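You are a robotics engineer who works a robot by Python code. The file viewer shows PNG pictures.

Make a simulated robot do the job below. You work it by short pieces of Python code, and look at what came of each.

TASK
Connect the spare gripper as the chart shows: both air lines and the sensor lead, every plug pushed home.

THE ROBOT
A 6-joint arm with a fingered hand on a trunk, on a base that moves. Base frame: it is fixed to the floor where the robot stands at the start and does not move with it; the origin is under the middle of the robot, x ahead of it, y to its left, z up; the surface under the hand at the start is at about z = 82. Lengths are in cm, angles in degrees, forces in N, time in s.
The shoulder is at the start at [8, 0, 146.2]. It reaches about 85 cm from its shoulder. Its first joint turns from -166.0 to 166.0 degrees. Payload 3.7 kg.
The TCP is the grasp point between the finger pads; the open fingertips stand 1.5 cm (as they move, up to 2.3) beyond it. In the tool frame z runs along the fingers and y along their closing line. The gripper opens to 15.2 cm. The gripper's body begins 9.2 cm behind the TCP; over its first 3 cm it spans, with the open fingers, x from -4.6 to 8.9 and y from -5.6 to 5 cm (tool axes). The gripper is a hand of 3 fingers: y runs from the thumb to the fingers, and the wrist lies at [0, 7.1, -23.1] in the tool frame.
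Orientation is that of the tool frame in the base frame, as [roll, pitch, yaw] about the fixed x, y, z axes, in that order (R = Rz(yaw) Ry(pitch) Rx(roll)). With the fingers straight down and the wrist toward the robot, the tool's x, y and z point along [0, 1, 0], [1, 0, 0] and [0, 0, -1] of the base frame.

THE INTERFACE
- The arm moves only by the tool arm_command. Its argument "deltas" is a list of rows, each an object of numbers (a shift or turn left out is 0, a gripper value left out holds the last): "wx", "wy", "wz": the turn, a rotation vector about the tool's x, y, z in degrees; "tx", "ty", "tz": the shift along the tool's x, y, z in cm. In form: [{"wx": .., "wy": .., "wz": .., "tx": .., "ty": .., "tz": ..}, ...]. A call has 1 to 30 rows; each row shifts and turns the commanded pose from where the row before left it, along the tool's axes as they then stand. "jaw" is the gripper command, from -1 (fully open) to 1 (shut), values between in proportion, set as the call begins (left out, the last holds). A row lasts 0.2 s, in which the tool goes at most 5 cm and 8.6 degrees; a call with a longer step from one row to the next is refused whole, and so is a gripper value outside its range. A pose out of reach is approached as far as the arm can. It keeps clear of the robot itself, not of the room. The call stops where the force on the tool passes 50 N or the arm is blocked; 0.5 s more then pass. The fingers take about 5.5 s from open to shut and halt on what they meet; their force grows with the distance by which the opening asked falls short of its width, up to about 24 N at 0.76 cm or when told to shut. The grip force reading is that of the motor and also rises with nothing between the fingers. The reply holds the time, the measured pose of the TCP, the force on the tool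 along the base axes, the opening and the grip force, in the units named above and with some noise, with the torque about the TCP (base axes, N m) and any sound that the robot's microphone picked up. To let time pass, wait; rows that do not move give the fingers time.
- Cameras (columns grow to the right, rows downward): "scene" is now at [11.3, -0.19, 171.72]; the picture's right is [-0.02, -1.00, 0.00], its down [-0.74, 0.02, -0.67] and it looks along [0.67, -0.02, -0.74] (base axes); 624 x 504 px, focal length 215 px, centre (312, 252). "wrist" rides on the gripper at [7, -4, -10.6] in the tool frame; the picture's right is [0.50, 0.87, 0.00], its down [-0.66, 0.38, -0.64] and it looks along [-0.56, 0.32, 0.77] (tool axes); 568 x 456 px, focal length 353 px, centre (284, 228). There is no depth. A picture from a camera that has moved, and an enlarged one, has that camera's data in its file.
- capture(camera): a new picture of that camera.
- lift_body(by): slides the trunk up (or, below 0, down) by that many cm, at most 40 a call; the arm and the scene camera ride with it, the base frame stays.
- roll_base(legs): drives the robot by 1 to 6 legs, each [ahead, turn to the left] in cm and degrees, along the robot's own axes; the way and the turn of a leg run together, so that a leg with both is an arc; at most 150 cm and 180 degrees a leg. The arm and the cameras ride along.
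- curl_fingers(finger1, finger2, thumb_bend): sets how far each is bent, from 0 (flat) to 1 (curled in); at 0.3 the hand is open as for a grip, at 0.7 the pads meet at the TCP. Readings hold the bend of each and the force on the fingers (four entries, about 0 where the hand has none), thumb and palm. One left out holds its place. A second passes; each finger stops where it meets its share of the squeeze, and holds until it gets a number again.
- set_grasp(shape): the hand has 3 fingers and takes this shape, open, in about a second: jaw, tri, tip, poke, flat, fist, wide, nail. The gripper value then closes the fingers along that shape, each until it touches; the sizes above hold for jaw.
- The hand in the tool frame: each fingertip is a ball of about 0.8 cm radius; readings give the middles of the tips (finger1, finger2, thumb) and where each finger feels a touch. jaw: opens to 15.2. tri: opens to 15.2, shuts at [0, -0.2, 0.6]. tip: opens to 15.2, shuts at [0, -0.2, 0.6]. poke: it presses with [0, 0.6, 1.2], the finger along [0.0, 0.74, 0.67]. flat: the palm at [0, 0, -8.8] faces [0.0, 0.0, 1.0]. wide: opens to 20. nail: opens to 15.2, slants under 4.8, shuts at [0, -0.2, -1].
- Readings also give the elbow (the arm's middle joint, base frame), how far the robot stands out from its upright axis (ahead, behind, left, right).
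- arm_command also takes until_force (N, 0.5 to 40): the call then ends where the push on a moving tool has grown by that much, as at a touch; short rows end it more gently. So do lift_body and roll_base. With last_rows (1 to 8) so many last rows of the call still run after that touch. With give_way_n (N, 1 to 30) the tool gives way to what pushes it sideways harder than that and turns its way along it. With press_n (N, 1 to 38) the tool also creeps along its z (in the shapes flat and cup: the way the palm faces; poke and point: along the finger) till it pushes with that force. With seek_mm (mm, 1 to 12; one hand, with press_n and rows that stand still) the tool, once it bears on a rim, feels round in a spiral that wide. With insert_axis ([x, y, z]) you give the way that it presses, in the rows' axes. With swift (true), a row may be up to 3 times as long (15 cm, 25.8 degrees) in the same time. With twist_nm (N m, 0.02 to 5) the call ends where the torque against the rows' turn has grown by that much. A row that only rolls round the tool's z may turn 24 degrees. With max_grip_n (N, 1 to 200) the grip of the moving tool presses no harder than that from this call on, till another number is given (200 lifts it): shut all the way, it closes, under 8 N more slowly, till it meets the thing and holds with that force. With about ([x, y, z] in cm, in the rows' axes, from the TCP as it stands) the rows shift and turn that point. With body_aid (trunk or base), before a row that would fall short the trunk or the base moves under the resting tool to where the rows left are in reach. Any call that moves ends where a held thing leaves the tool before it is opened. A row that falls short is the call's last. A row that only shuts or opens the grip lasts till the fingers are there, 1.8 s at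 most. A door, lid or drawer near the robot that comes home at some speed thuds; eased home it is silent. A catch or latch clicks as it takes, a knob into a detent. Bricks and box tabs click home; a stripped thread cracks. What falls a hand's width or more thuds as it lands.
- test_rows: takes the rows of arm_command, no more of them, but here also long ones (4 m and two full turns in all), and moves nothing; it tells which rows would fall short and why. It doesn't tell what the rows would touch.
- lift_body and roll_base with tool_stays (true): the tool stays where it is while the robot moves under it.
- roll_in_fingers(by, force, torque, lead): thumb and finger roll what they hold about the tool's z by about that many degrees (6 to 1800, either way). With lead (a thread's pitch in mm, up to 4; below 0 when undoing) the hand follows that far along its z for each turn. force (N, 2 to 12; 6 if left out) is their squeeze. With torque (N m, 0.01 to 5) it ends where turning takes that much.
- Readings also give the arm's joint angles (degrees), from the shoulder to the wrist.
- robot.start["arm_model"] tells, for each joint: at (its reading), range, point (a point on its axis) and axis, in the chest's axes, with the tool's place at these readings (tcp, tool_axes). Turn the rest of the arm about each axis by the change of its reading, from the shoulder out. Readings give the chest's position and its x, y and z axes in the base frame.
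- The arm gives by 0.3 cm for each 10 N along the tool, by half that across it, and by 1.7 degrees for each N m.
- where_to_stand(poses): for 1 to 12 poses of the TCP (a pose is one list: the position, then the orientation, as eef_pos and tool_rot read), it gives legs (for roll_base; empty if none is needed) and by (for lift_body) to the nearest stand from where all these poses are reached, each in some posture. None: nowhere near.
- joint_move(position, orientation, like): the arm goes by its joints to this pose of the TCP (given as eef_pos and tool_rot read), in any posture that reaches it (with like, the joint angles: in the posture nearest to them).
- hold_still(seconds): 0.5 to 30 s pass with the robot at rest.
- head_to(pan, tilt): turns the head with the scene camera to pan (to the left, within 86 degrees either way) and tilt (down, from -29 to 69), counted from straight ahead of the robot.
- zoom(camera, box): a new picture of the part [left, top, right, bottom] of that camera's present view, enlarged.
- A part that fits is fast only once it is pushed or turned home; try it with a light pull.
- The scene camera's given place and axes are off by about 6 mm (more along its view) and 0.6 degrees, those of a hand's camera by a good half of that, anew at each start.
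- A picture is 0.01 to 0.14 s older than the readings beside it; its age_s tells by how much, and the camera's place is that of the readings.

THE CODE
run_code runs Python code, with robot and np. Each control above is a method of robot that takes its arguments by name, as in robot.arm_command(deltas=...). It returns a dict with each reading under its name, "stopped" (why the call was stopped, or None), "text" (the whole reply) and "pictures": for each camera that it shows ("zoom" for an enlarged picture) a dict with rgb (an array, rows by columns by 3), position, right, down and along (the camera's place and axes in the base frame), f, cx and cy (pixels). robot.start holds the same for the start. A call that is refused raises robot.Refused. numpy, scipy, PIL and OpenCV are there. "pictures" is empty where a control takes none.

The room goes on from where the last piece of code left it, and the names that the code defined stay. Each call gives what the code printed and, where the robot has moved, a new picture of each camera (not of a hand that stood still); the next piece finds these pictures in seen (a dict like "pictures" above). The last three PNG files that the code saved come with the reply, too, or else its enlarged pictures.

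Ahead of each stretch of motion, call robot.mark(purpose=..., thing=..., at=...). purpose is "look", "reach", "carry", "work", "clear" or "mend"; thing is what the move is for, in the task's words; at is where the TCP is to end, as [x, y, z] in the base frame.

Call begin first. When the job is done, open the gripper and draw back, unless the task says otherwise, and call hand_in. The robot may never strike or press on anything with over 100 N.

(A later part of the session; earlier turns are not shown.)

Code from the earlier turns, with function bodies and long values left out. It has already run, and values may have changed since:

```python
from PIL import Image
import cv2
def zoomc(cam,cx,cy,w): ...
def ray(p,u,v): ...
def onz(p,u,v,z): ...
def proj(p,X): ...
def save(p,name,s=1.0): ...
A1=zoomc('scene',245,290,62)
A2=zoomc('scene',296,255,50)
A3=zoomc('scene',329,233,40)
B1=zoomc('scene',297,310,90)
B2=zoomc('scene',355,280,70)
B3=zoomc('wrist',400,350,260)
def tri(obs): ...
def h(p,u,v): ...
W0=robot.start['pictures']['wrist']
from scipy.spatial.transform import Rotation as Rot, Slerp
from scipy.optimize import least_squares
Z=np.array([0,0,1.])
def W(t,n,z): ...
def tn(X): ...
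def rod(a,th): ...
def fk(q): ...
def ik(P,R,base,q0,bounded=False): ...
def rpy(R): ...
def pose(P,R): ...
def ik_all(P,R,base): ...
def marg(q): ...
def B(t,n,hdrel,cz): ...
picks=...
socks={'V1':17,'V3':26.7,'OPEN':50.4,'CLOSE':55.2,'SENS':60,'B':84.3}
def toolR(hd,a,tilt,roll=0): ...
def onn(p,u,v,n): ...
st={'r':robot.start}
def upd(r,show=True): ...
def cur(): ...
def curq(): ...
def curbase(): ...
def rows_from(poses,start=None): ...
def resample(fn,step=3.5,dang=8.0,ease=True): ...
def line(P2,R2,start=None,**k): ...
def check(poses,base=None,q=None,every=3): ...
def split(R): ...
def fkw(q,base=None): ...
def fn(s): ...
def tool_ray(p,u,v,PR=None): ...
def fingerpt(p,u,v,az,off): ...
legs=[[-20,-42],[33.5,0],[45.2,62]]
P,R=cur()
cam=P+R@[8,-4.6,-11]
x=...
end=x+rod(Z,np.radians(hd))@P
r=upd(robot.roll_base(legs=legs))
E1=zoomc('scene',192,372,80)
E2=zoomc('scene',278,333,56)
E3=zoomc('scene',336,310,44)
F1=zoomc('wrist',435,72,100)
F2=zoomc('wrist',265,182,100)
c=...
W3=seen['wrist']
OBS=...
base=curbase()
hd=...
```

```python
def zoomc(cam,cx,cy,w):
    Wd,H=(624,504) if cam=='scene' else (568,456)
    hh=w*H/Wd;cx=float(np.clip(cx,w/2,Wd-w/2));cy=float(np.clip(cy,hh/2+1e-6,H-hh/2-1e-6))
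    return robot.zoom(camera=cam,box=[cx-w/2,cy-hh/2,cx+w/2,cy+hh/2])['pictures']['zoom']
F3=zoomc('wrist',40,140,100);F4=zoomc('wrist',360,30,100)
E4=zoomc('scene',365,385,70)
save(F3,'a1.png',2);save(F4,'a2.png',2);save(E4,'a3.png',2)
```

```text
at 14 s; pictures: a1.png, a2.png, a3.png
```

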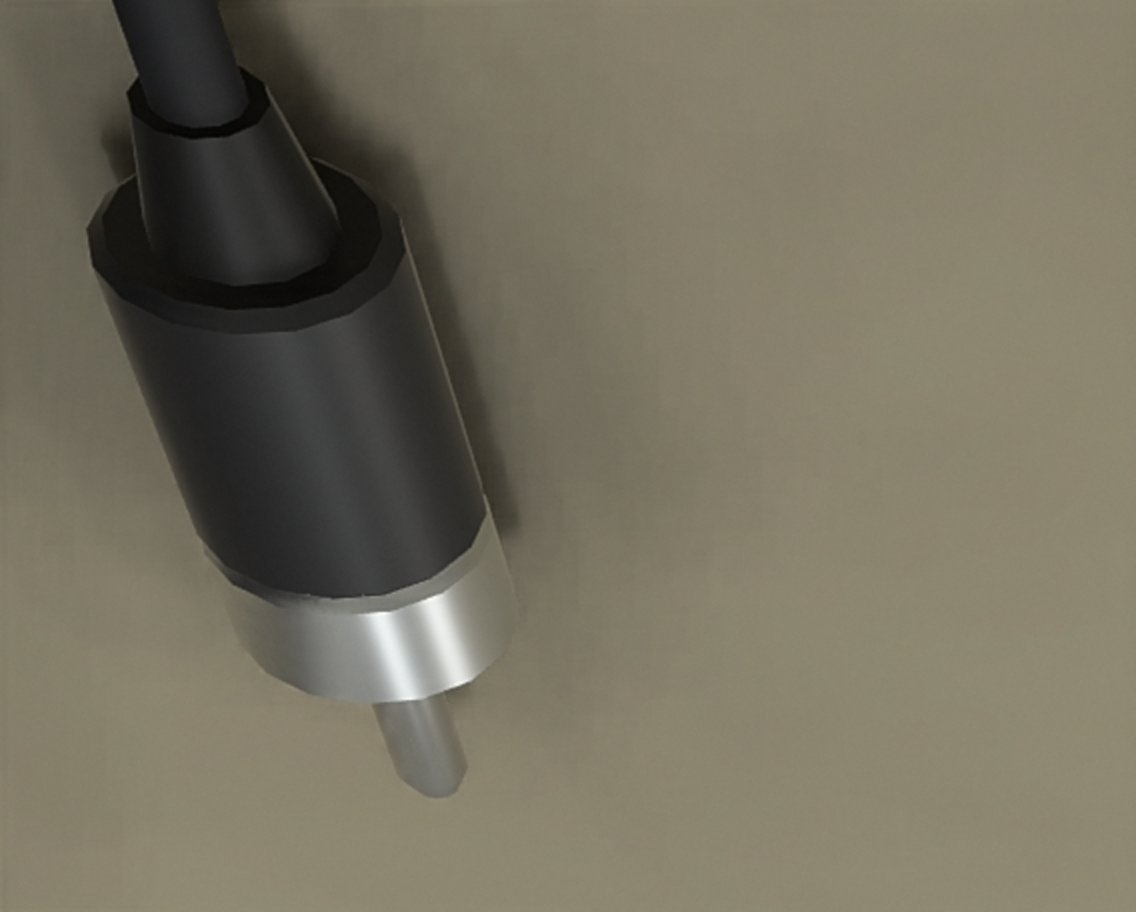

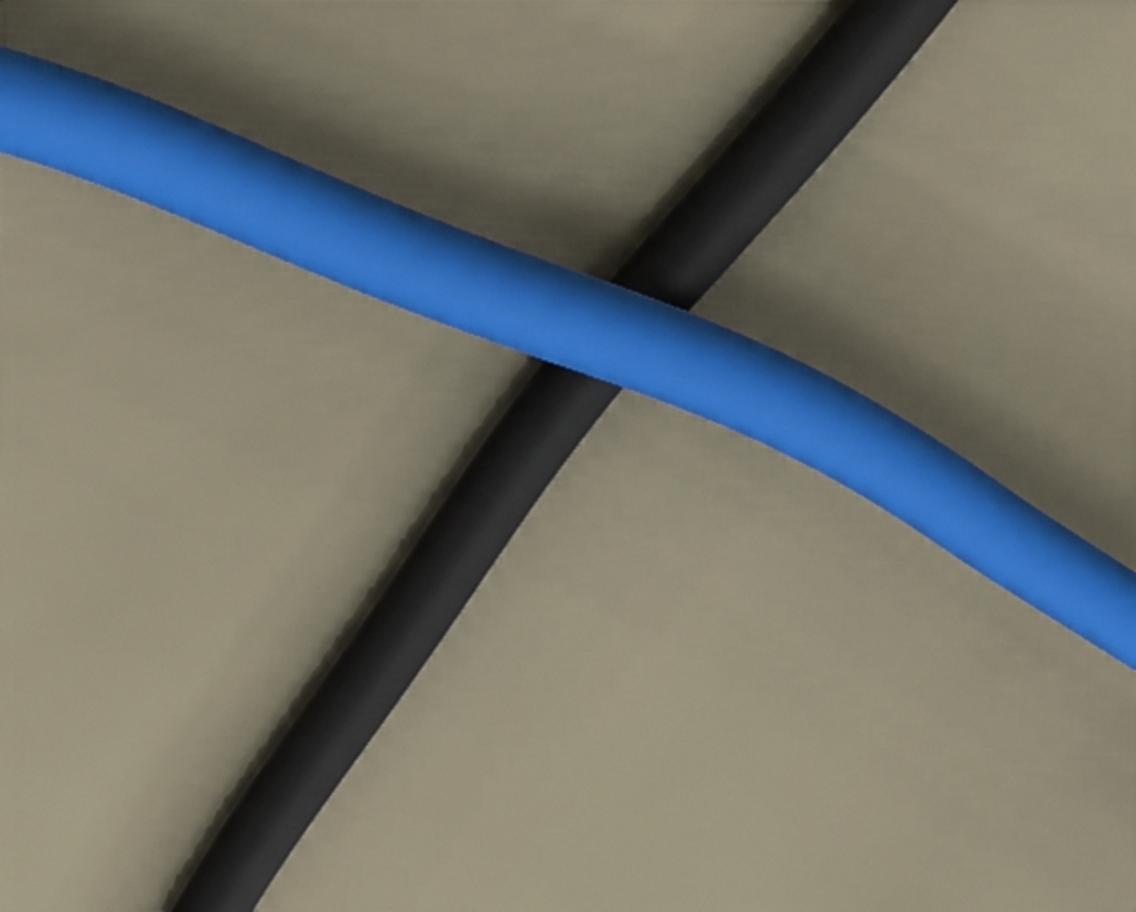

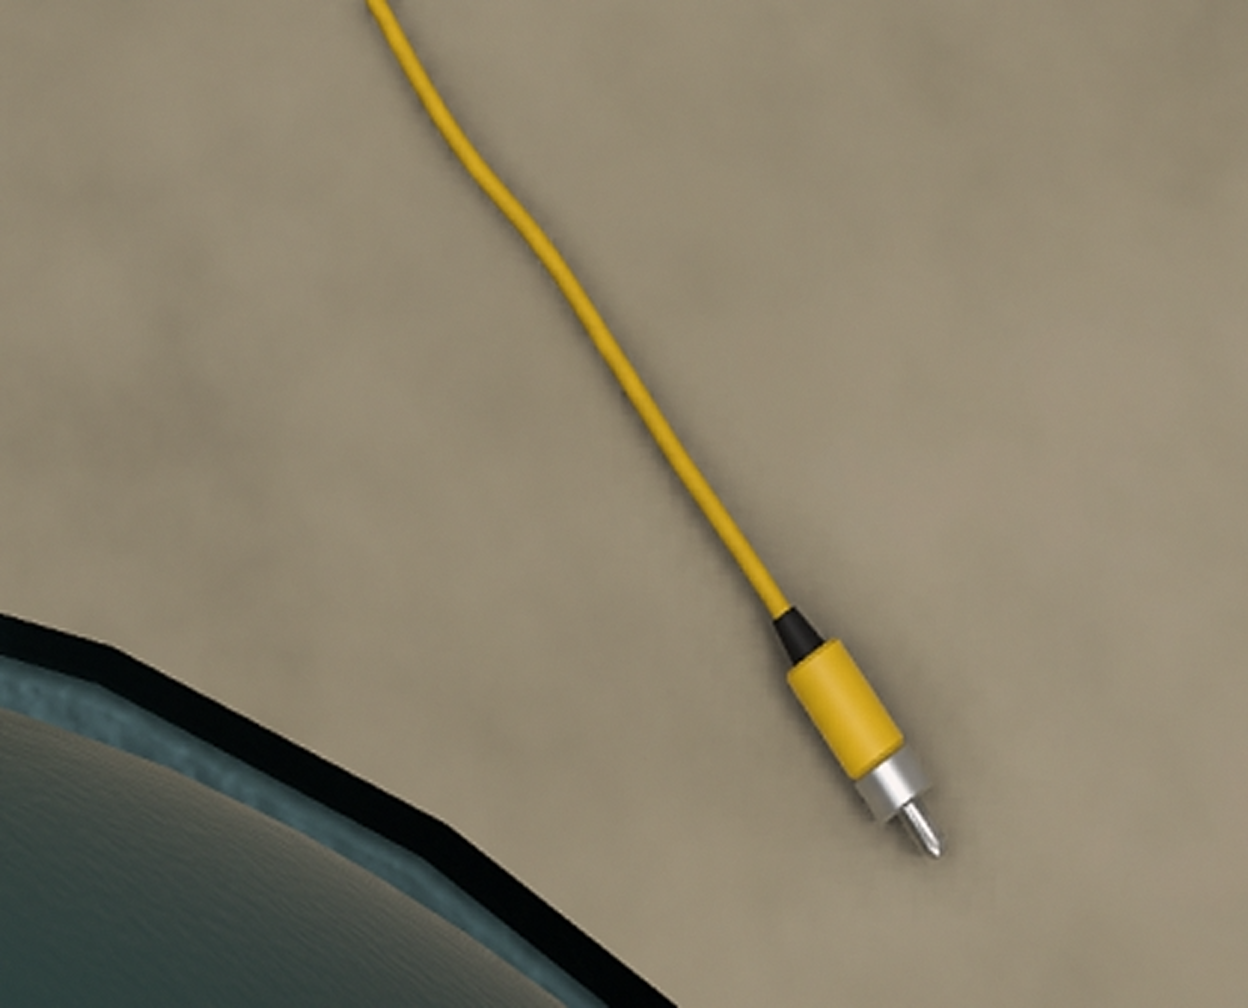

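```python
OBS.update({
'k1t':[('s0',)+h(A1,902,840),('s1',)+h(E1,780,829),('w0',)+h(B3,749,252),('w1',)+h(F3,440,784)],
'k2t':[('s0',)+h(B1,369,818),('w1',)+h(F2,408,675)],
'b1t':[('s0',)+h(B1,966,686),('w0',W0,225,401.5)],
'y2t':[('s0',)+h(B2,1070,367),('s1',)+h(E4,937,855)],
'y2r':[('s0',)+h(B2,934,290),('s1',)+h(E4,784,613)],
'k1r':[('s0',)+h(A1,1057,681),('w1',)+h(F3,197,98)],
'k2r':[('s0',)+h(B1,494,708),('w1',)+h(F2,688,267)],
'b1r':[('s0',)+h(B1,875,578),('w1',)+h(F1,445,363)],
'x1':[('s0',)+h(B1,523,118),('w0',)+h(B3,723,656)],
'vc':[('s0',)+h(A1,1160,388),('w0',)+h(B3,968,503)],
'gc':[('s0',)+h(A2,400,947),('w0',)+h(B3,918,678)],
'gs1':[('s0',)+h(A2,234,758),('s1',)+h(E2,148,576)],'gs2':[('s0',)+h(A2,980,471),('s1',)+h(E2,1109,474)],
'is1':[('s0',)+h(A3,282,676),('s1',)+h(E3,175,510)],'is2':[('s0',)+h(A3,488,817),('s1',)+h(E3,325,805)]})
def corr(p,c):
    M=np.c_[p['right'],p['down'],p['along']];U,_,V=np.linalg.svd(M);M=U@V
    M2=M@Rot.from_rotvec(np.radians(c[3:6])).as_matrix()
    q=dict(p);q['position']=np.array(p['position'])+M@c[:3];q['right'],q['down'],q['along']=M2.T;return q
HOLES=['V1','V2','V3','OPEN','CLOSE','SENS','A','B']
def BA(verbose=True):
    keys=list(OBS);X0=np.array([tri([x[1:] for x in OBS[k]])[0] for k in keys])
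    def res(v,lab=None):
        cs,cw,b=v[:6],v[6:12],v[12:15];X=v[15:].reshape(-1,3);out=[]
        for k,Xk in zip(keys,X):
            for tag,p,u,w in OBS[k]:
                q=corr(p,cs if tag[0]=='s' else cw)
                Y=rod(Z,np.radians(b[2]))@Xk+[b[0],b[1],0] if tag[1]=='0' else Xk
                dist=(Y-q['position'])@q['along']
                e=(proj(q,Y)-[u,w])/q['f']*dist
                out+=list(e/(0.15 if k in('x1','b1t','vc','gc') else 0.04))
                if lab is not None: lab.append((k,tag,e.round(2).tolist()))
        zs=np.array([X[keys.index(k)][2] for k in HOLES]);out+=list((zs-zs.mean())/0.02)
        zs=np.array([X[i][2] for i,k in enumerate(keys) if k[0] in 'kby' and len(k)==3]);out+=list((zs-zs.mean())/0.05)
        out+=list(cs/[.4,.4,.7,.4,.4,.4])+list(cw/[.25,.25,.4,.25,.25,.25])+list(b/[.15,.15,.1])
        return np.array(out)
    s=least_squares(res,np.r_[np.zeros(15),X0.ravel()]);v=s.x
    sd=np.sqrt(np.diag(np.linalg.inv(s.jac.T@s.jac)))
    print('scene',v[:6],'wrist',v[6:12],'+-',sd[6:12],'base',v[12:15],'cost',s.cost)
    PT=dict(zip(keys,v[15:].reshape(-1,3)));lab=[];res(v,lab)
    if verbose:
        for k in keys: print(k,tn(PT[k]),[(l[1],l[2]) for l in lab if l[0]==k])
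    return v[:6],v[6:12],v[12:15],PT
CS,CW,CB,PT=BA()
```

```text
scene [ 0.48 -0.25  0.29  0.4   0.13 -0.02] wrist [-0.18  0.02  0.31 -0.06 -0.08 -0.3 ] +- [0.12 0.2  0.2  0.16 0.19 0.16] base [-0.07 -0.09  0.  ] cost 6.820068407427099
V1 [18.24 64.76 86.54] [('s0', [0.0, -0.0]), ('s1', [-0.01, -0.0])]
V2 [23.03 64.79 86.54] [('s0', [0.0, 0.0]), ('s1', [-0.0, -0.0])]
V3 [27.83 64.79 86.54] [('s0', [-0.01, 0.01]), ('s1', [0.01, -0.0])]
OPEN [51.6  64.84 86.54] [('s0', [0.01, 0.01]), ('s1', [-0.01, -0.02])]
CLOSE [56.4  64.88 86.54] [('s0', [0.01, 0.02]), ('s1', [-0.01, -0.02])]
SENS [61.19 64.9  86.54] [('s0', [0.0, 0.01]), ('s1', [0.0, -0.01])]
A [80.97 64.98 86.53] [('s0', [0.02, -0.02]), ('s1', [-0.02, 0.01])]
B [85.78 64.99 86.53] [('s0', [0.02, -0.01]), ('s1', [-0.02, -0.0])]
k1t [25.5  59.26 82.59] [('s0', [-0.0, -0.03]), ('s1', [0.0, 0.02]), ('w0', [0.0, -0.01]), ('w1', [0.0, 0.01])]
k2t [24.32 43.49 82.59] [('s0', [-0.0, -0.0]), ('w1', [0.01, 0.0])]
b1t [40.09 33.58 82.6 ] [('s0', [-0.01, 0.02]), ('w0', [0.01, 0.04])]
y2t [81.6  31.04 82.61] [('s0', [-0.01, 0.01]), ('s1', [0.01, -0.0])]
y2r [81.2  35.5  82.61] [('s0', [-0.03, -0.0]), ('s1', [0.02, 0.01])]
k1r [30.44 60.04 82.62] [('s0', [-0.01, 0.0]), ('w1', [0.0, -0.01])]
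k2r [29.26 43.44 82.58] [('s0', [0.02, -0.01]), ('w1', [-0.01, 0.02])]
b1r [40.65 38.09 82.64] [('s0', [-0.0, 0.02]), ('w1', [-0.0, -0.02])]
x1 [44.37 59.5  82.52] [('s0', [0.01, 0.02]), ('w0', [0.02, 0.01])]
vc [37.25 65.06 82.43] [('s0', [-0.04, -0.05]), ('w0', [-0.06, -0.01])]
gc [47.31 65.07 82.39] [('s0', [-0.01, -0.01]), ('w0', [-0.01, -0.0])]
gs1 [47.87 71.08 82.87] [('s0', [0.0, 0.0]), ('s1', [-0.0, -0.0])]
gs2 [64.88 65.69 82.99] [('s0', [-0.02, -0.01]), ('s1', [0.02, 0.01])]
is1 [76.88 71.23 82.8 ] [('s0', [-0.01, -0.0]), ('s1', [0.01, 0.01])]
is2 [76.92 65.88 82.73] [('s0', [-0.0, -0.0]), ('s1', [0.0, 0.0])]
at 14 s; pictures: none, as the robot has not moved
```

```python
G=np.array([0,0.87,0.6]);TILT=27
def head_of(v): return float(np.degrees(np.arctan2(v[1],v[0])))
def tcp_for(X,R,g=None): return np.array(X)-R@(G if g is None else g)
def mark(p,th,at): robot.mark(purpose=p,thing=th,at=[float(v) for v in at])
def go(path,show=True,**kw):
    rows=rows_from(path)
    for i in range(0,len(rows),30):
        tr=robot.test_rows(deltas=rows[i:i+30])['text']
        if not tr.startswith('every'): print('NOT RUN',tr);return None
        r=upd(robot.arm_command(deltas=rows[i:i+30],**kw),show)
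        ex=[l for l in r['text'].split('\n') if l.split(':')[0] not in robot.start and not l.startswith('joints allow')]
        if ex: print('   ',ex)
        if r['stopped']: break
    return r
d=PT['b1t']-PT['b1r'];d[2]=0;d/=np.linalg.norm(d);Xg=PT['b1r']+1.78*d;Rg=toolR(head_of(d),90,TILT);print(head_of(d),tn(Xg))
path=line(tcp_for(Xg+[0,0,3.5],Rg),Rg);check(path)
mark('reach','blue air line plug',tcp_for(Xg,Rg))
r=go(path)
def wz(X,w=110):
    p=robot.capture(camera='wrist')['pictures']['wrist'];u=proj(corr(p,CW),X);return zoomc('wrist',u[0],u[1],w)
G1=wz(Xg,140);save(G1,'a1.png',2)
```

```text
-143.48975616188298 [40.43 36.33 82.64]
0 [38.63 49.07 93.09] [ -46.   -6.  114.   -1.  -89. -149.] 0.0
3 [39.92 41.27 88.55] [ -55.  -15.  113.   -7.  -85. -140.] 0.0
5 [40.56 37.37 86.28] [ -62.  -19.  110.   -9.  -83. -133.] 0.0
min margin 23.000616550940094
t 16.1 stop None tn [40.69 37.28 86.25] rot [152.9, 0.2, -53.4] F [-1.2   0.04 -0.1 ] q [-60.8, -18.9, 0.0, 110.4, -9.1, -82.5, -133.9]
   bend [0.6, 0.6, 0.99] ff [0.0, 0.1, 0.1, 0.1, 0.0, 0.0] tips [[2.4, 1.4, 0.62], [-2.42, 1.41, 0.58], [0.07, 2.82, -3.95]] w 3.89
at 16 s; pictures: scene, wrist, a1.png
```

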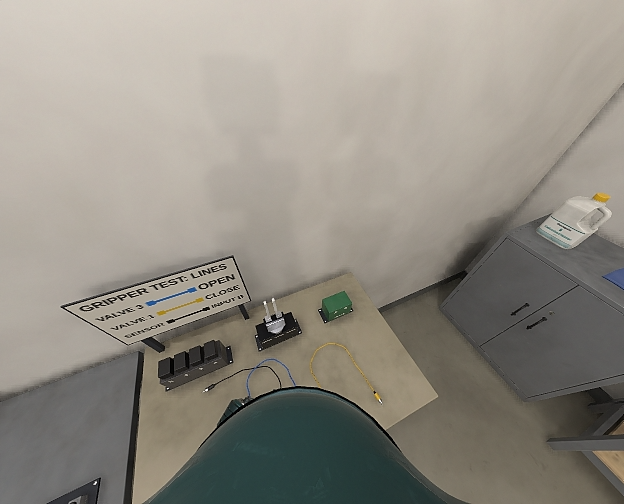

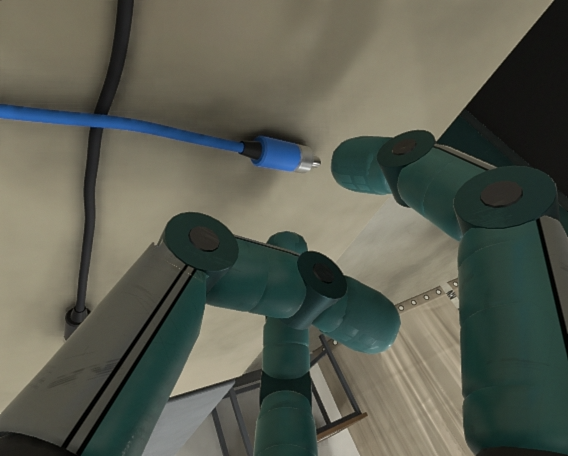

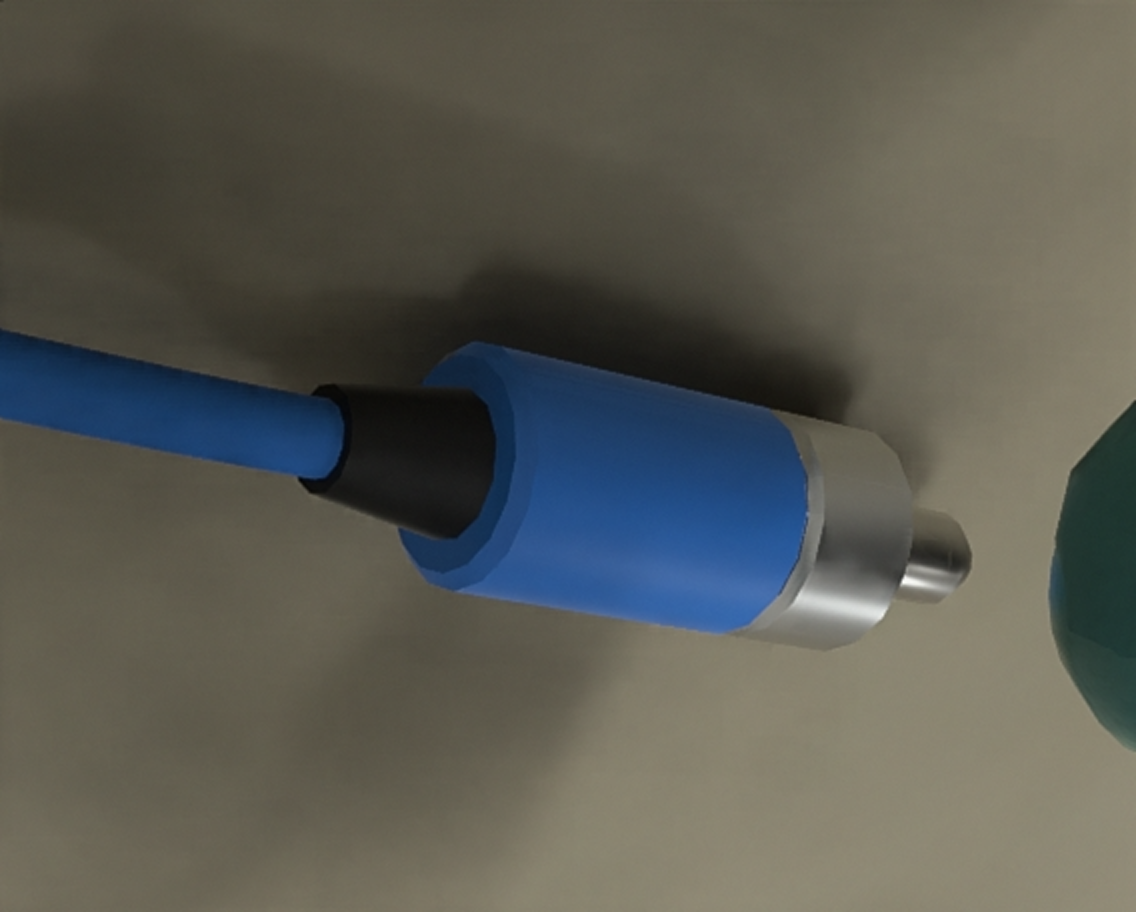

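```python
OBS['b1r'].append(('w1',)+h(G1,325,438));OBS['b1t'].append(('w1',)+h(G1,960,561))
CS,CW,CB,PT=BA(False);print(tn(PT['b1r']),tn(PT['b1t']))
AIR=dict(rr=[0,.29],rb=[.8,.44],rf=[.8,.62],ch=[.88,.70],bc=[2.78,.69],cf=[3.45,.71],pe=[4.3,.28],tip=[4.54,.14])
def axes_of(hd,pit):
    f=np.array([np.cos(np.radians(hd))*np.cos(np.radians(pit)),np.sin(np.radians(hd))*np.cos(np.radians(pit)),np.sin(np.radians(pit))])
    l=np.cross(Z,f);l/=np.linalg.norm(l);return f,l,np.cross(f,l)
_a=np.linspace(0,2*np.pi,181)
def projm(p,X):
    r=X-p['position'];z=r@p['along'];return np.c_[p['cx']+p['f']*(r@p['right'])/z,p['cy']+p['f']*(r@p['down'])/z]
def circ(x,s,r):
    f,l,u=axes_of(x[3],x[4]);return x[:3]+f*s+r*(np.outer(np.cos(_a),l)+np.outer(np.sin(_a),u))
def plug_res(x,M,views):
    f,l,u=axes_of(x[3],x[4]);out=[]
    for p,pts in views:
        sc=((x[:3]-p['position'])@p['along'])/p['f']
        for k,lst in pts.items():
            if k in M:
                C=projm(p,circ(x,*M[k]));c0=C[:-1].mean(0);A_,B_=C[:-1],C[1:]-C[:-1]
            for uv in lst:
                uv=np.array(uv)/2
                if k in M:
                    t=np.clip(((uv-A_)*B_).sum(1)/(B_**2).sum(1),0,1);Q=A_+B_*t[:,None];D=np.linalg.norm(Q-uv,axis=1);i=D.argmin()
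                    out.append(D[i]*sc*np.sign((uv-Q[i])@(Q[i]-c0)))
                else:
                    o,d=ray(p,*uv);m=np.cross(d,f);m/=np.linalg.norm(m)
                    out.append(abs((o-x[:3])@m)-M[{'side':'ch','pin':'pe','col':'cf'}[k]][1])
    return np.array(out)
def overlay(p,x,M,name,extra=()):
    im=cv2.resize(p['rgb'],None,fx=2,fy=2,interpolation=cv2.INTER_CUBIC)
    if x is not None:
        for k in M: cv2.polylines(im,[np.round(projm(p,circ(x,*M[k]))*2*16).astype(np.int32)],True,(255,0,0),1,cv2.LINE_AA,4)
    for X in extra:
        u=proj(p,X)*2;cv2.drawMarker(im,(int(round(u[0])),int(round(u[1]))),(0,255,0),cv2.MARKER_CROSS,14,1)
    Image.fromarray(im).save(name)
vG=(corr(G1,CW),dict(rr=[(333,385),(350,430),(338,470),(314,493)],rb=[(496,440),(478,515),(452,540),(480,394)],rf=[(514,450),(485,541),(440,572),(495,366)],ch=[(534,440),(515,535),(452,589),(500,345)],
 bc=[(806,500),(797,565),(755,622),(790,428)],cf=[(912,500),(903,570),(870,630),(885,440)],side=[(560,359),(740,401),(500,597),(690,628)],pin=[(930,510),(910,601)],tip=[(971,563)],pe=[(948,514),(932,603)]))
vF=(corr(F1,CW),dict(rr=[(470,315),(487,350),(460,398),(420,413),(403,397)],rb=[(585,388),(560,455),(500,482)],rf=[(612,385),(580,462),(490,512),(570,312)],ch=[(632,380),(580,490),(490,531),(429,468),(570,303)],
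 bc=[(798,490),(765,575),(690,626)],cf=[(866,525),(835,610),(735,673)],side=[(650,341),(760,412),(520,559),(620,619)],pe=[(871,600),(850,638),(822,652)]))
f0=PT['b1t']-PT['b1r'];x0=np.r_[PT['b1r'],head_of(f0),0];ks=list(AIR);m0=np.array([AIR[k] for k in ks]).ravel()
def rs(v):
    M=dict(zip(ks,v[5:].reshape(-1,2)));w=np.full(16,.08);w[0]=.001
    return np.r_[plug_res(v[:5],M,[vG,vF])/.01,(v[5:]-m0)/w,v[4]/.3,(v[2]-PT['b1r'][2])/.1]
s=least_squares(rs,np.r_[x0,m0]);xb=s.x[:5];AIR=dict(zip(ks,s.x[5:].reshape(-1,2)));print(tn(xb[:3]),xb[3:],AIR,s.cost)
overlay(vG[0],xb,AIR,'a1.png')
```

```text
scene [ 0.43 -0.15  0.19  0.42  0.32  0.22] wrist [-0.35 -0.07  0.3  -0.31  0.01 -0.01] +- [0.11 0.18 0.18 0.14 0.17 0.14] base [-0.13 -0.3  -0.  ] cost 17.31487342841353
[40.53 38.06 82.68] [40.   33.52 82.62]
[40.51 38.06 82.68] [-142.53   -0.11] {'rr': array([0.  , 0.28]), 'rb': array([0.88, 0.36]), 'rf': array([0.79, 0.59]), 'ch': array([0.86, 0.65]), 'bc': array([2.86, 0.55]), 'cf': array([3.64, 0.57]), 'pe': array([4.24, 0.27]), 'tip': array([4.56, 0.16])} 784.1885386320079
at 16 s; pictures: a1.png
```

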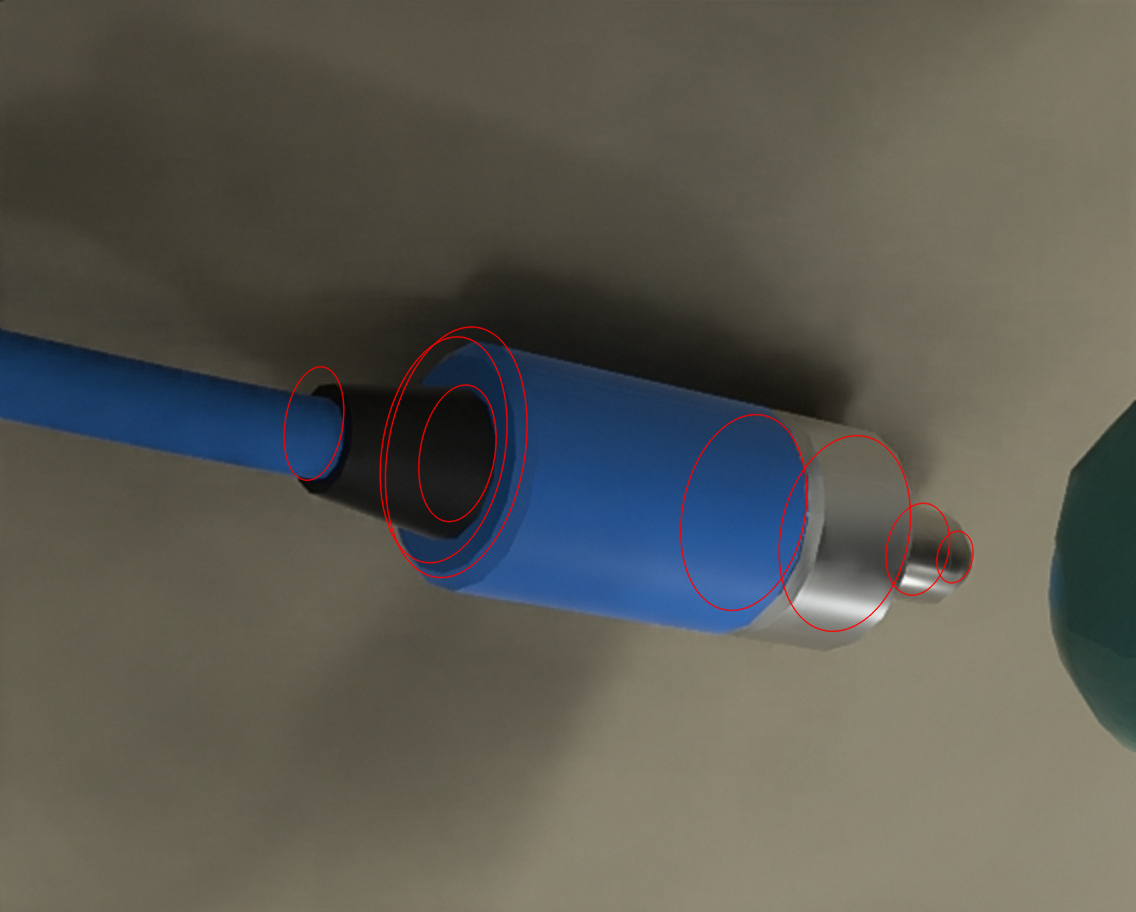

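```python
MP=np.array([6.98,-4.03,-10.58]);_al=np.array([-np.sin(np.radians(40))*.8660,np.sin(np.radians(40))*.5,np.cos(np.radians(40))]);_ri=np.array([.5,.8660,0]);MR=np.c_[_ri,np.cross(_al,_ri),_al]
def wcam(p,PR=None):
    P,R=PR or cur();q=dict(p);q['position']=P+R@MP;q['right'],q['down'],q['along']=(R@MR).T;return corr(q,CW)
CW=np.array([-0.25,-0.02,0.3,-0.17,-0.03,-0.15])
P,R=cur();print(R.T@np.c_[G1['right'],G1['down'],G1['along']]*100-MR*100, R.T@(G1['position']-P), 'fk',tn(fkw(curq())[0]))
vG=(wcam(G1),vG[1]);AIR0=dict(rr=[0,.28],rb=[.8,.42],rf=[.8,.58],ch=[.88,.66],bc=[2.78,.65],cf=[3.45,.66],pe=[4.3,.28],tip=[4.54,.14]);m0=np.array([AIR0[k] for k in ks]).ravel()
def rs(v):
    M=dict(zip(ks,v[8:].reshape(-1,2)));w=np.full(16,.08);w[0]=.001
    return np.r_[plug_res(v[:5],M,[vG])/.01,plug_res(v[:5]+np.r_[v[5:8],0,0],M,[vF])/.01,v[5:8]/.12,(v[8:]-m0)/w,v[4]/.3,(v[2]-82.65)/.1]
s=least_squares(rs,np.r_[x0,0,0,0,m0]);xb=s.x[:5];AIR=dict(zip(ks,s.x[8:].reshape(-1,2)));print(tn(xb[:3]),xb[3:],s.x[5:8],AIR,s.cost)
overlay(vG[0],xb,AIR,'a1.png')
Wf=wcam(zoomc('wrist',330,230,260));im=cv2.resize(Wf['rgb'],None,fx=2,fy=2)
for t in st['r']['fingertips']:
    X=P+R@np.array(t);u=proj(Wf,X)*2;cv2.circle(im,(int(u[0]),int(u[1])),int(2*.8*Wf['f']/((X-Wf['position'])@Wf['along'])),(255,0,0),1)
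save(im,'a2.png')
```

```text
[[-0.02  0.02 -0.05]
 [ 0.01 -0.18  0.18]
 [-0.2  -0.13 -0.11]] [  6.86  -3.93 -10.71] fk [40.8  37.4  86.23]
[40.66 38.03 82.65] [-142.14   -0.5 ] [-0.07  0.13 -0.04] {'rr': array([-0.  ,  0.27]), 'rb': array([0.82, 0.39]), 'rf': array([0.8 , 0.57]), 'ch': array([0.88, 0.65]), 'bc': array([2.74, 0.63]), 'cf': array([3.5 , 0.66]), 'pe': array([4.31, 0.27]), 'tip': array([4.51, 0.11])} 16.283910888572546
at 16 s; pictures: a1.png, a2.png
```

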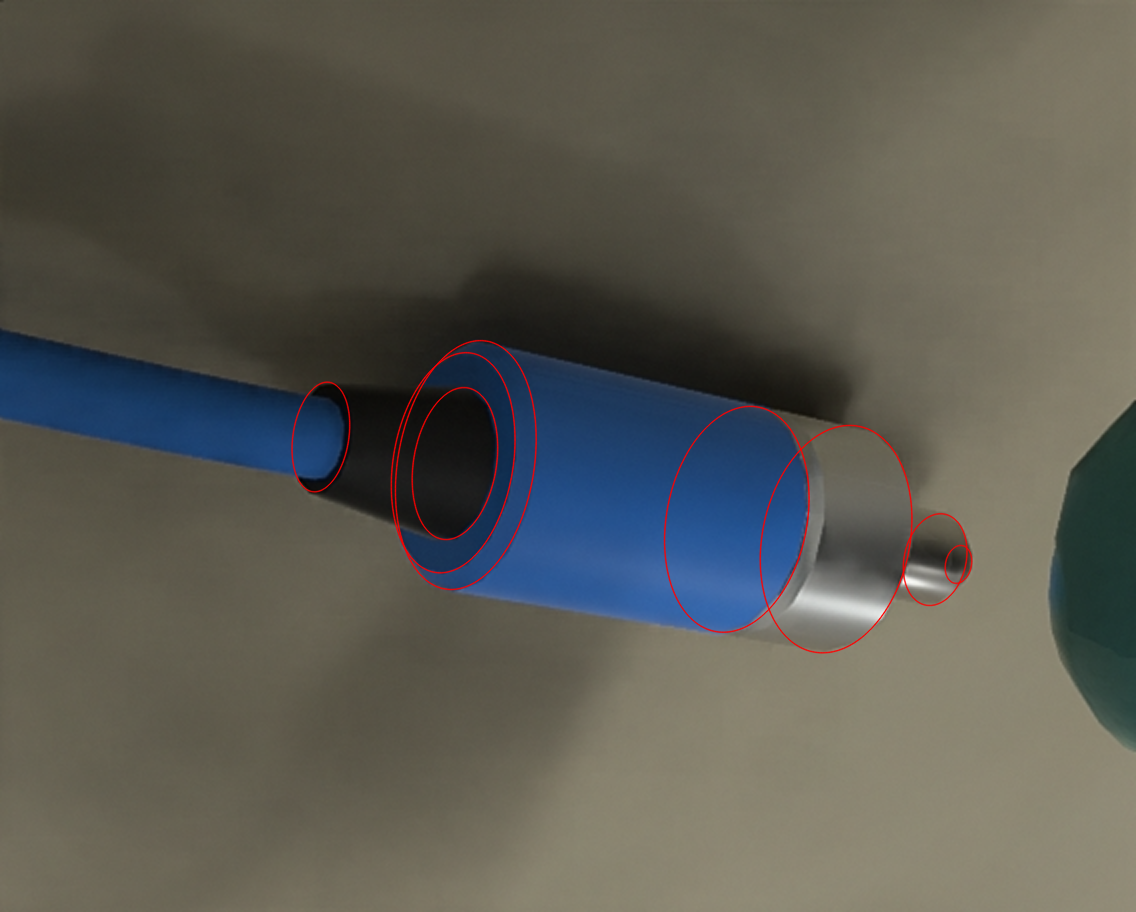

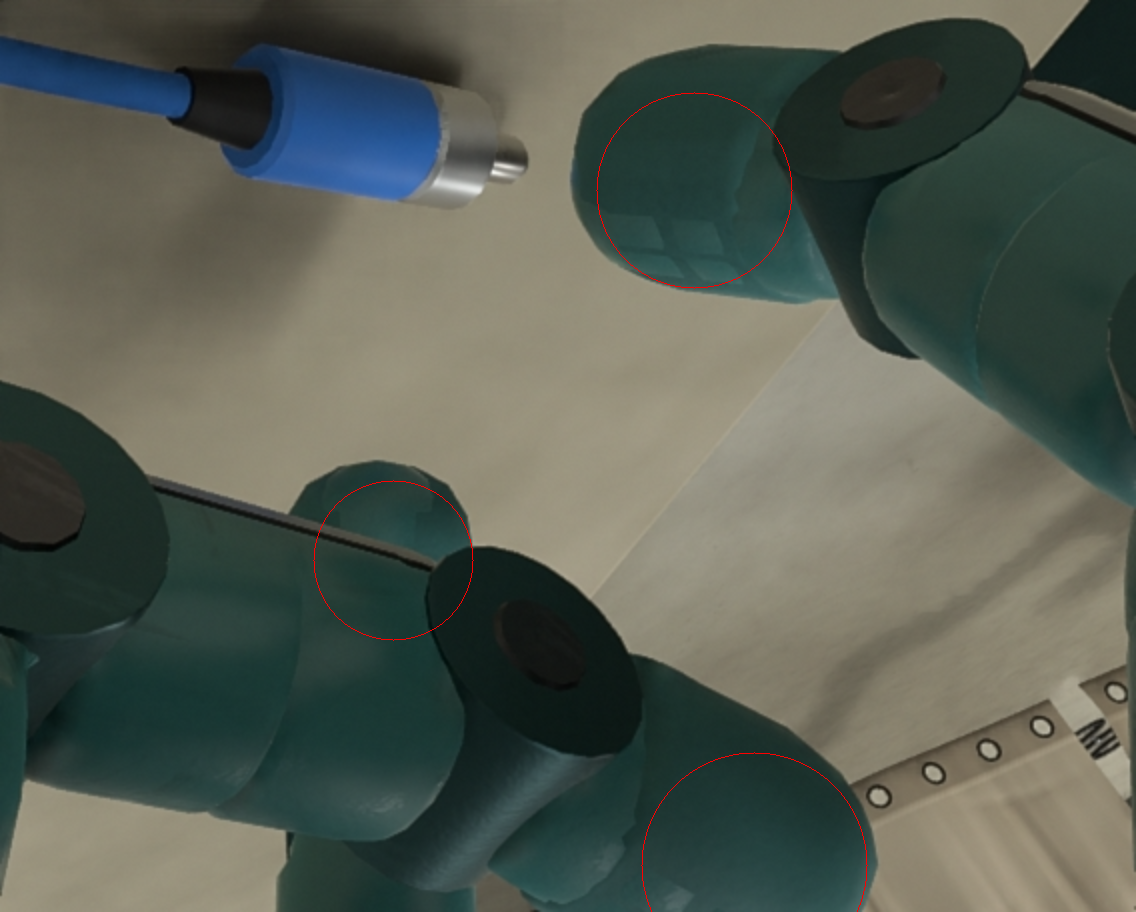

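```python
CW=np.array([-0.14,0.09,0.35,-0.17,-0.03,-0.15])
def fitplug(p,pts,M,x0,z=None,sz=.08,pit=None,sp=.5,extra=None):
    def rs(v):
        o=list(plug_res(v,M,[(p,pts)])/.012)
        if z is not None:o.append((v[2]-z)/sz)
        if pit is not None:o.append((v[4]-pit)/sp)
        if extra:o+=list(extra(v))
        return np.array(o)
    s=least_squares(rs,x0,x_scale=[1,1,1,20,20]);sd=np.sqrt(np.diag(np.linalg.inv(s.jac.T@s.jac)))
    print('plug rear',tn(s.x[:3]),'hd,pitch',s.x[3:],'sd',sd,'cost',round(s.cost,1));return s.x
xb=fitplug(wcam(G1),vG[1],AIR,xb,z=82.65,sz=.15,pit=0)
f,l,u=axes_of(xb[3],0);Xg=xb[:3]+1.8*f;Rg=toolR(xb[3],90,TILT)
zs=[85.6,85.1,84.6,84.1,83.7,83.35,83.1,82.95,82.85,82.75,82.65,82.55,82.45,82.35,82.25,82.15]
P,R=cur();Pg=tcp_for(Xg,Rg);path=[]
for i,z in enumerate(zs+[82.35]):
    w=min(1,(i+1)/4);Q=P+(Pg-P)*w;Q[2]=Pg[2]+z-Xg[2]
    path.append((Q,R@Rot.from_rotvec(Rot.from_matrix(R.T@Rg).as_rotvec()*w).as_matrix()))
r=go(path,until_force=2.5,last_rows=1)
P,R=cur();print('G',tn(P+R@G),'want',tn(Xg))
```

```text
plug rear [40.56 37.88 82.69] hd,pitch [-141.83   -0.22] sd [0.06 0.   0.06 0.22 0.3 ] cost 3.4
t 19.7 stop None tn [40.47 37.18 83.15] rot [153.2, -0.2, -52.0] F [-0.28 -0.15 -0.7 ] q [-62.5, -17.9, 0.0, 103.0, -9.9, -76.0, -132.4]
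   bend [0.6, 0.6, 0.99] ff [0.0, 0.1, 0.0, 0.0, 0.0, 0.1] tips [[2.4, 1.4, 0.62], [-2.42, 1.41, 0.58], [0.09, 3.08, -3.99]] w 3.91
    ['a touch in row 13; it went on from row 17']
G [40.37 36.14 83.01] want [40.39 36.08 82.69]
at 20 s; pictures: scene, wrist
```

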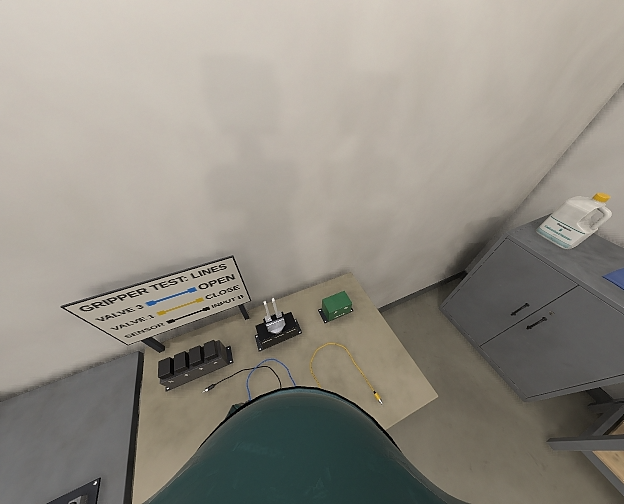

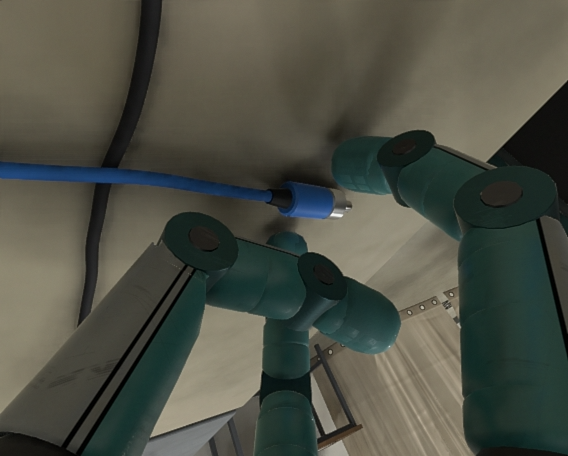

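```python
G2=wcam(zoomc('wrist',318,198,120));overlay(G2,xb,AIR,'a1.png',[P+R@G])
upd(robot.curl_fingers(finger1=0.72,finger2=0.72));print(st['r']['text'])
G3=wcam(zoomc('wrist',318,198,120));save(G3,'a2.png',2)
```

```text
t 21.0 stop None tn [40.38 37.21 83.6 ] rot [153.0, 0.0, -52.0] F [ 0.79 -0.62 10.3 ] q [-62.1, -17.8, 0.0, 103.6, -9.5, -76.9, -133.1]
   bend [0.65, 0.66, 1.0] ff [7.3, 6.3, 0.0, 0.0, 0.1, 0.1] tips [[1.29, 0.77, 0.88], [-1.19, 0.65, 0.85], [0.09, 3.08, -3.99]] w 4.05
time: 21.0
eef_pos: [54.79, -3.68, 83.6]
tool_rot: [153.0, 0.0, -52.0]
wrist_force: [0.1, -1.0, 10.3]
mean force: [-0.13, -0.84, 7.08]
moment: [-0.1, 0.1, -0.04]
width: 4.05
gripper_force: 7.2
shape: fingers
bend: [0.65, 0.66, 1.0]
finger forces: [7.3, 6.3, 0.0, 0.0, 0.1, 0.1]
fingertips: [[1.29, 0.77, 0.88], [-1.19, 0.65, 0.85], [0.09, 3.08, -3.99]]
touch: [[1.38, 0.34, 1.71], [-1.26, 0.37, 1.66], -]
joint angles: [-62.1, -17.8, 0.0, 103.6, -9.5, -76.9, -133.1]
elbow: [55.23, -26.63, 112.71]
trunk travel left (down, up): [-82.3, 1.7]
robot x, y, heading: [48.63, -22.57, 21.1]
stands out: [26.8, 26.8, 30.4, 30.4]
chest position: [48.54, -22.64, 146.24]
chest axes: [[0.931, 0.3649, 0.0005], [-0.3649, 0.931, 0.0005], [-0.0002, -0.0007, 1.0]]
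head pan, tilt: [-1.4, 47.7]
at 21 s; pictures: scene, wrist, a1.png, a2.png
```

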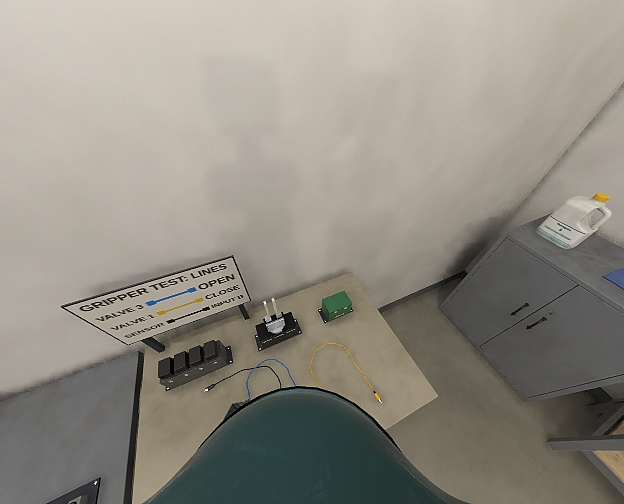

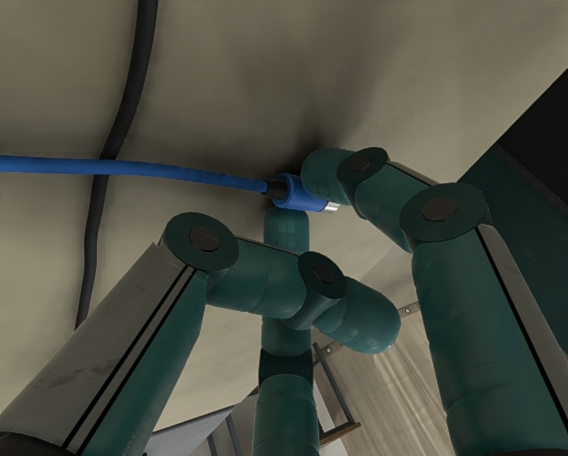

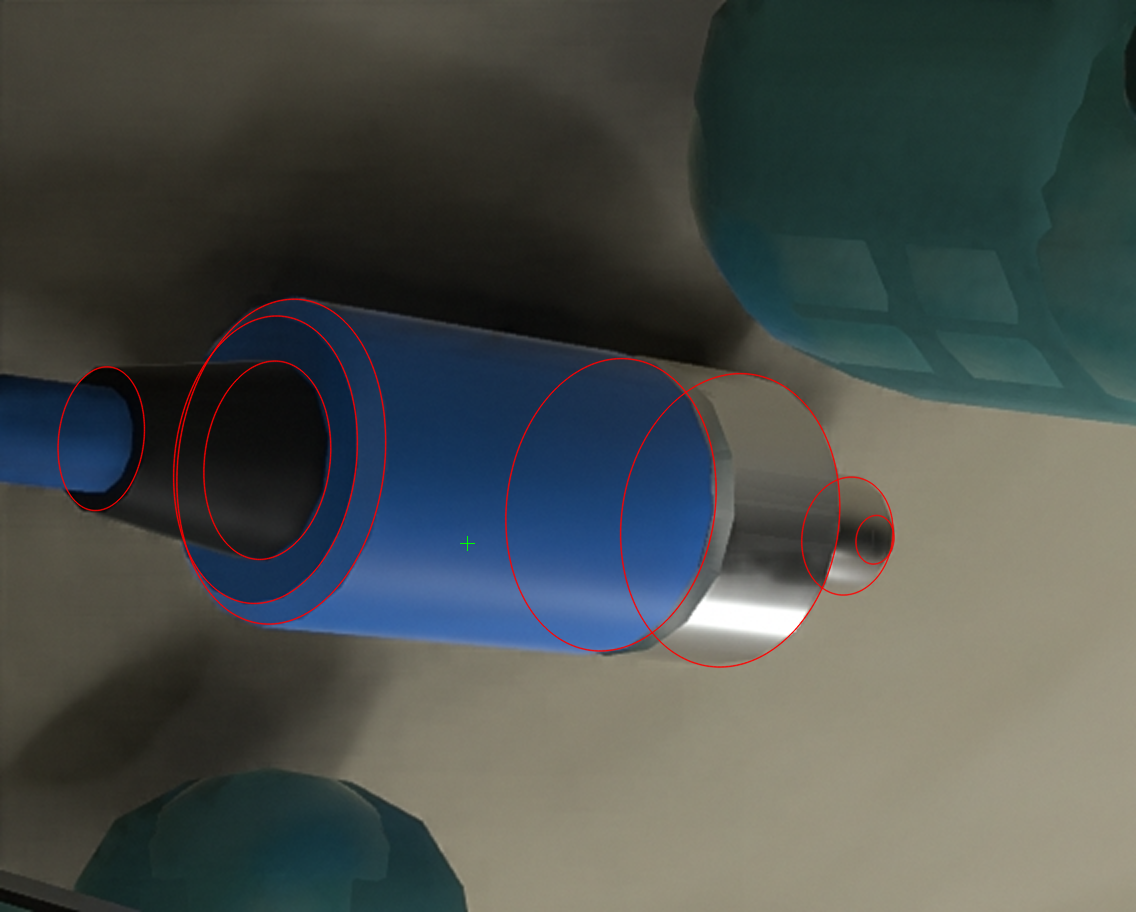

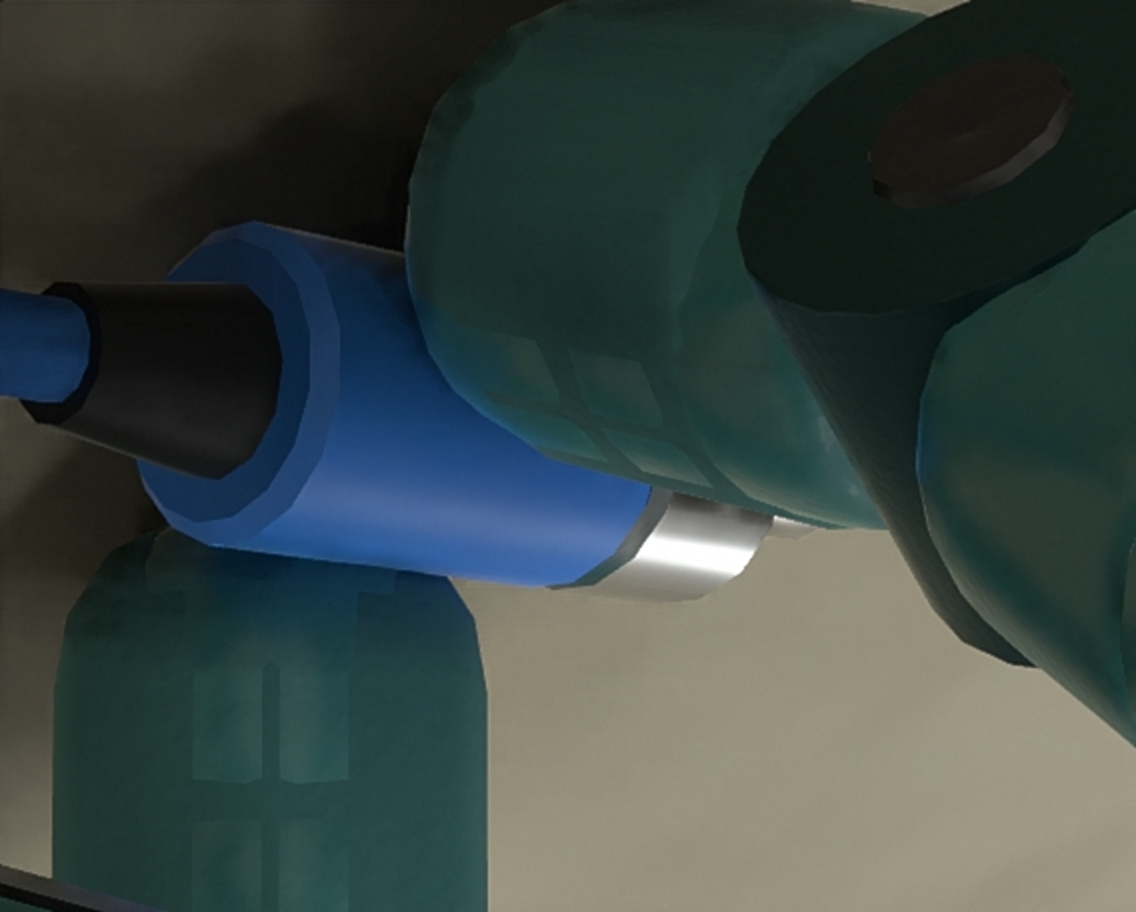

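```python
def shift(v,n=1,still=0,**kw):
    P,R=cur();t=R.T@np.array(v,float)/n
    r=upd(robot.arm_command(deltas=[dict(tx=float(t[0]),ty=float(t[1]),tz=float(t[2]))]*n+[dict(tx=0)]*still,**kw))
    print('   ',[l for l in r['text'].split('\n') if l.split(':')[0] not in robot.start and not l.startswith('joints allow')]);return r
mark('carry','blue air line plug',W(51.6,60,86.8))
r=shift([0,0,.38],2,2)
G3=wcam(zoomc('wrist',310,198,120));save(G3,'a2.png',2)
```

```text
t 22.1 stop None tn [40.45 37.34 83.51] rot [153.0, 0.0, -52.0] F [-0.28 -0.29  2.7 ] q [-62.3, -18.0, 0.0, 104.0, -9.6, -77.0, -132.9]
   bend [0.65, 0.66, 1.0] ff [4.1, 5.6, 0.0, 0.0, 0.0, 0.0] tips [[1.2, 0.64, 1.04], [-1.19, 0.65, 0.85], [-0.04, 2.84, -3.98]] w 4.03
    ['mean force: [-0.11, 0.27, 0.92]', 'touch: [[0.7, 0.63, 1.14], [-0.76, 0.53, 1.42], -]']
at 22 s; pictures: scene, wrist, a2.png
```

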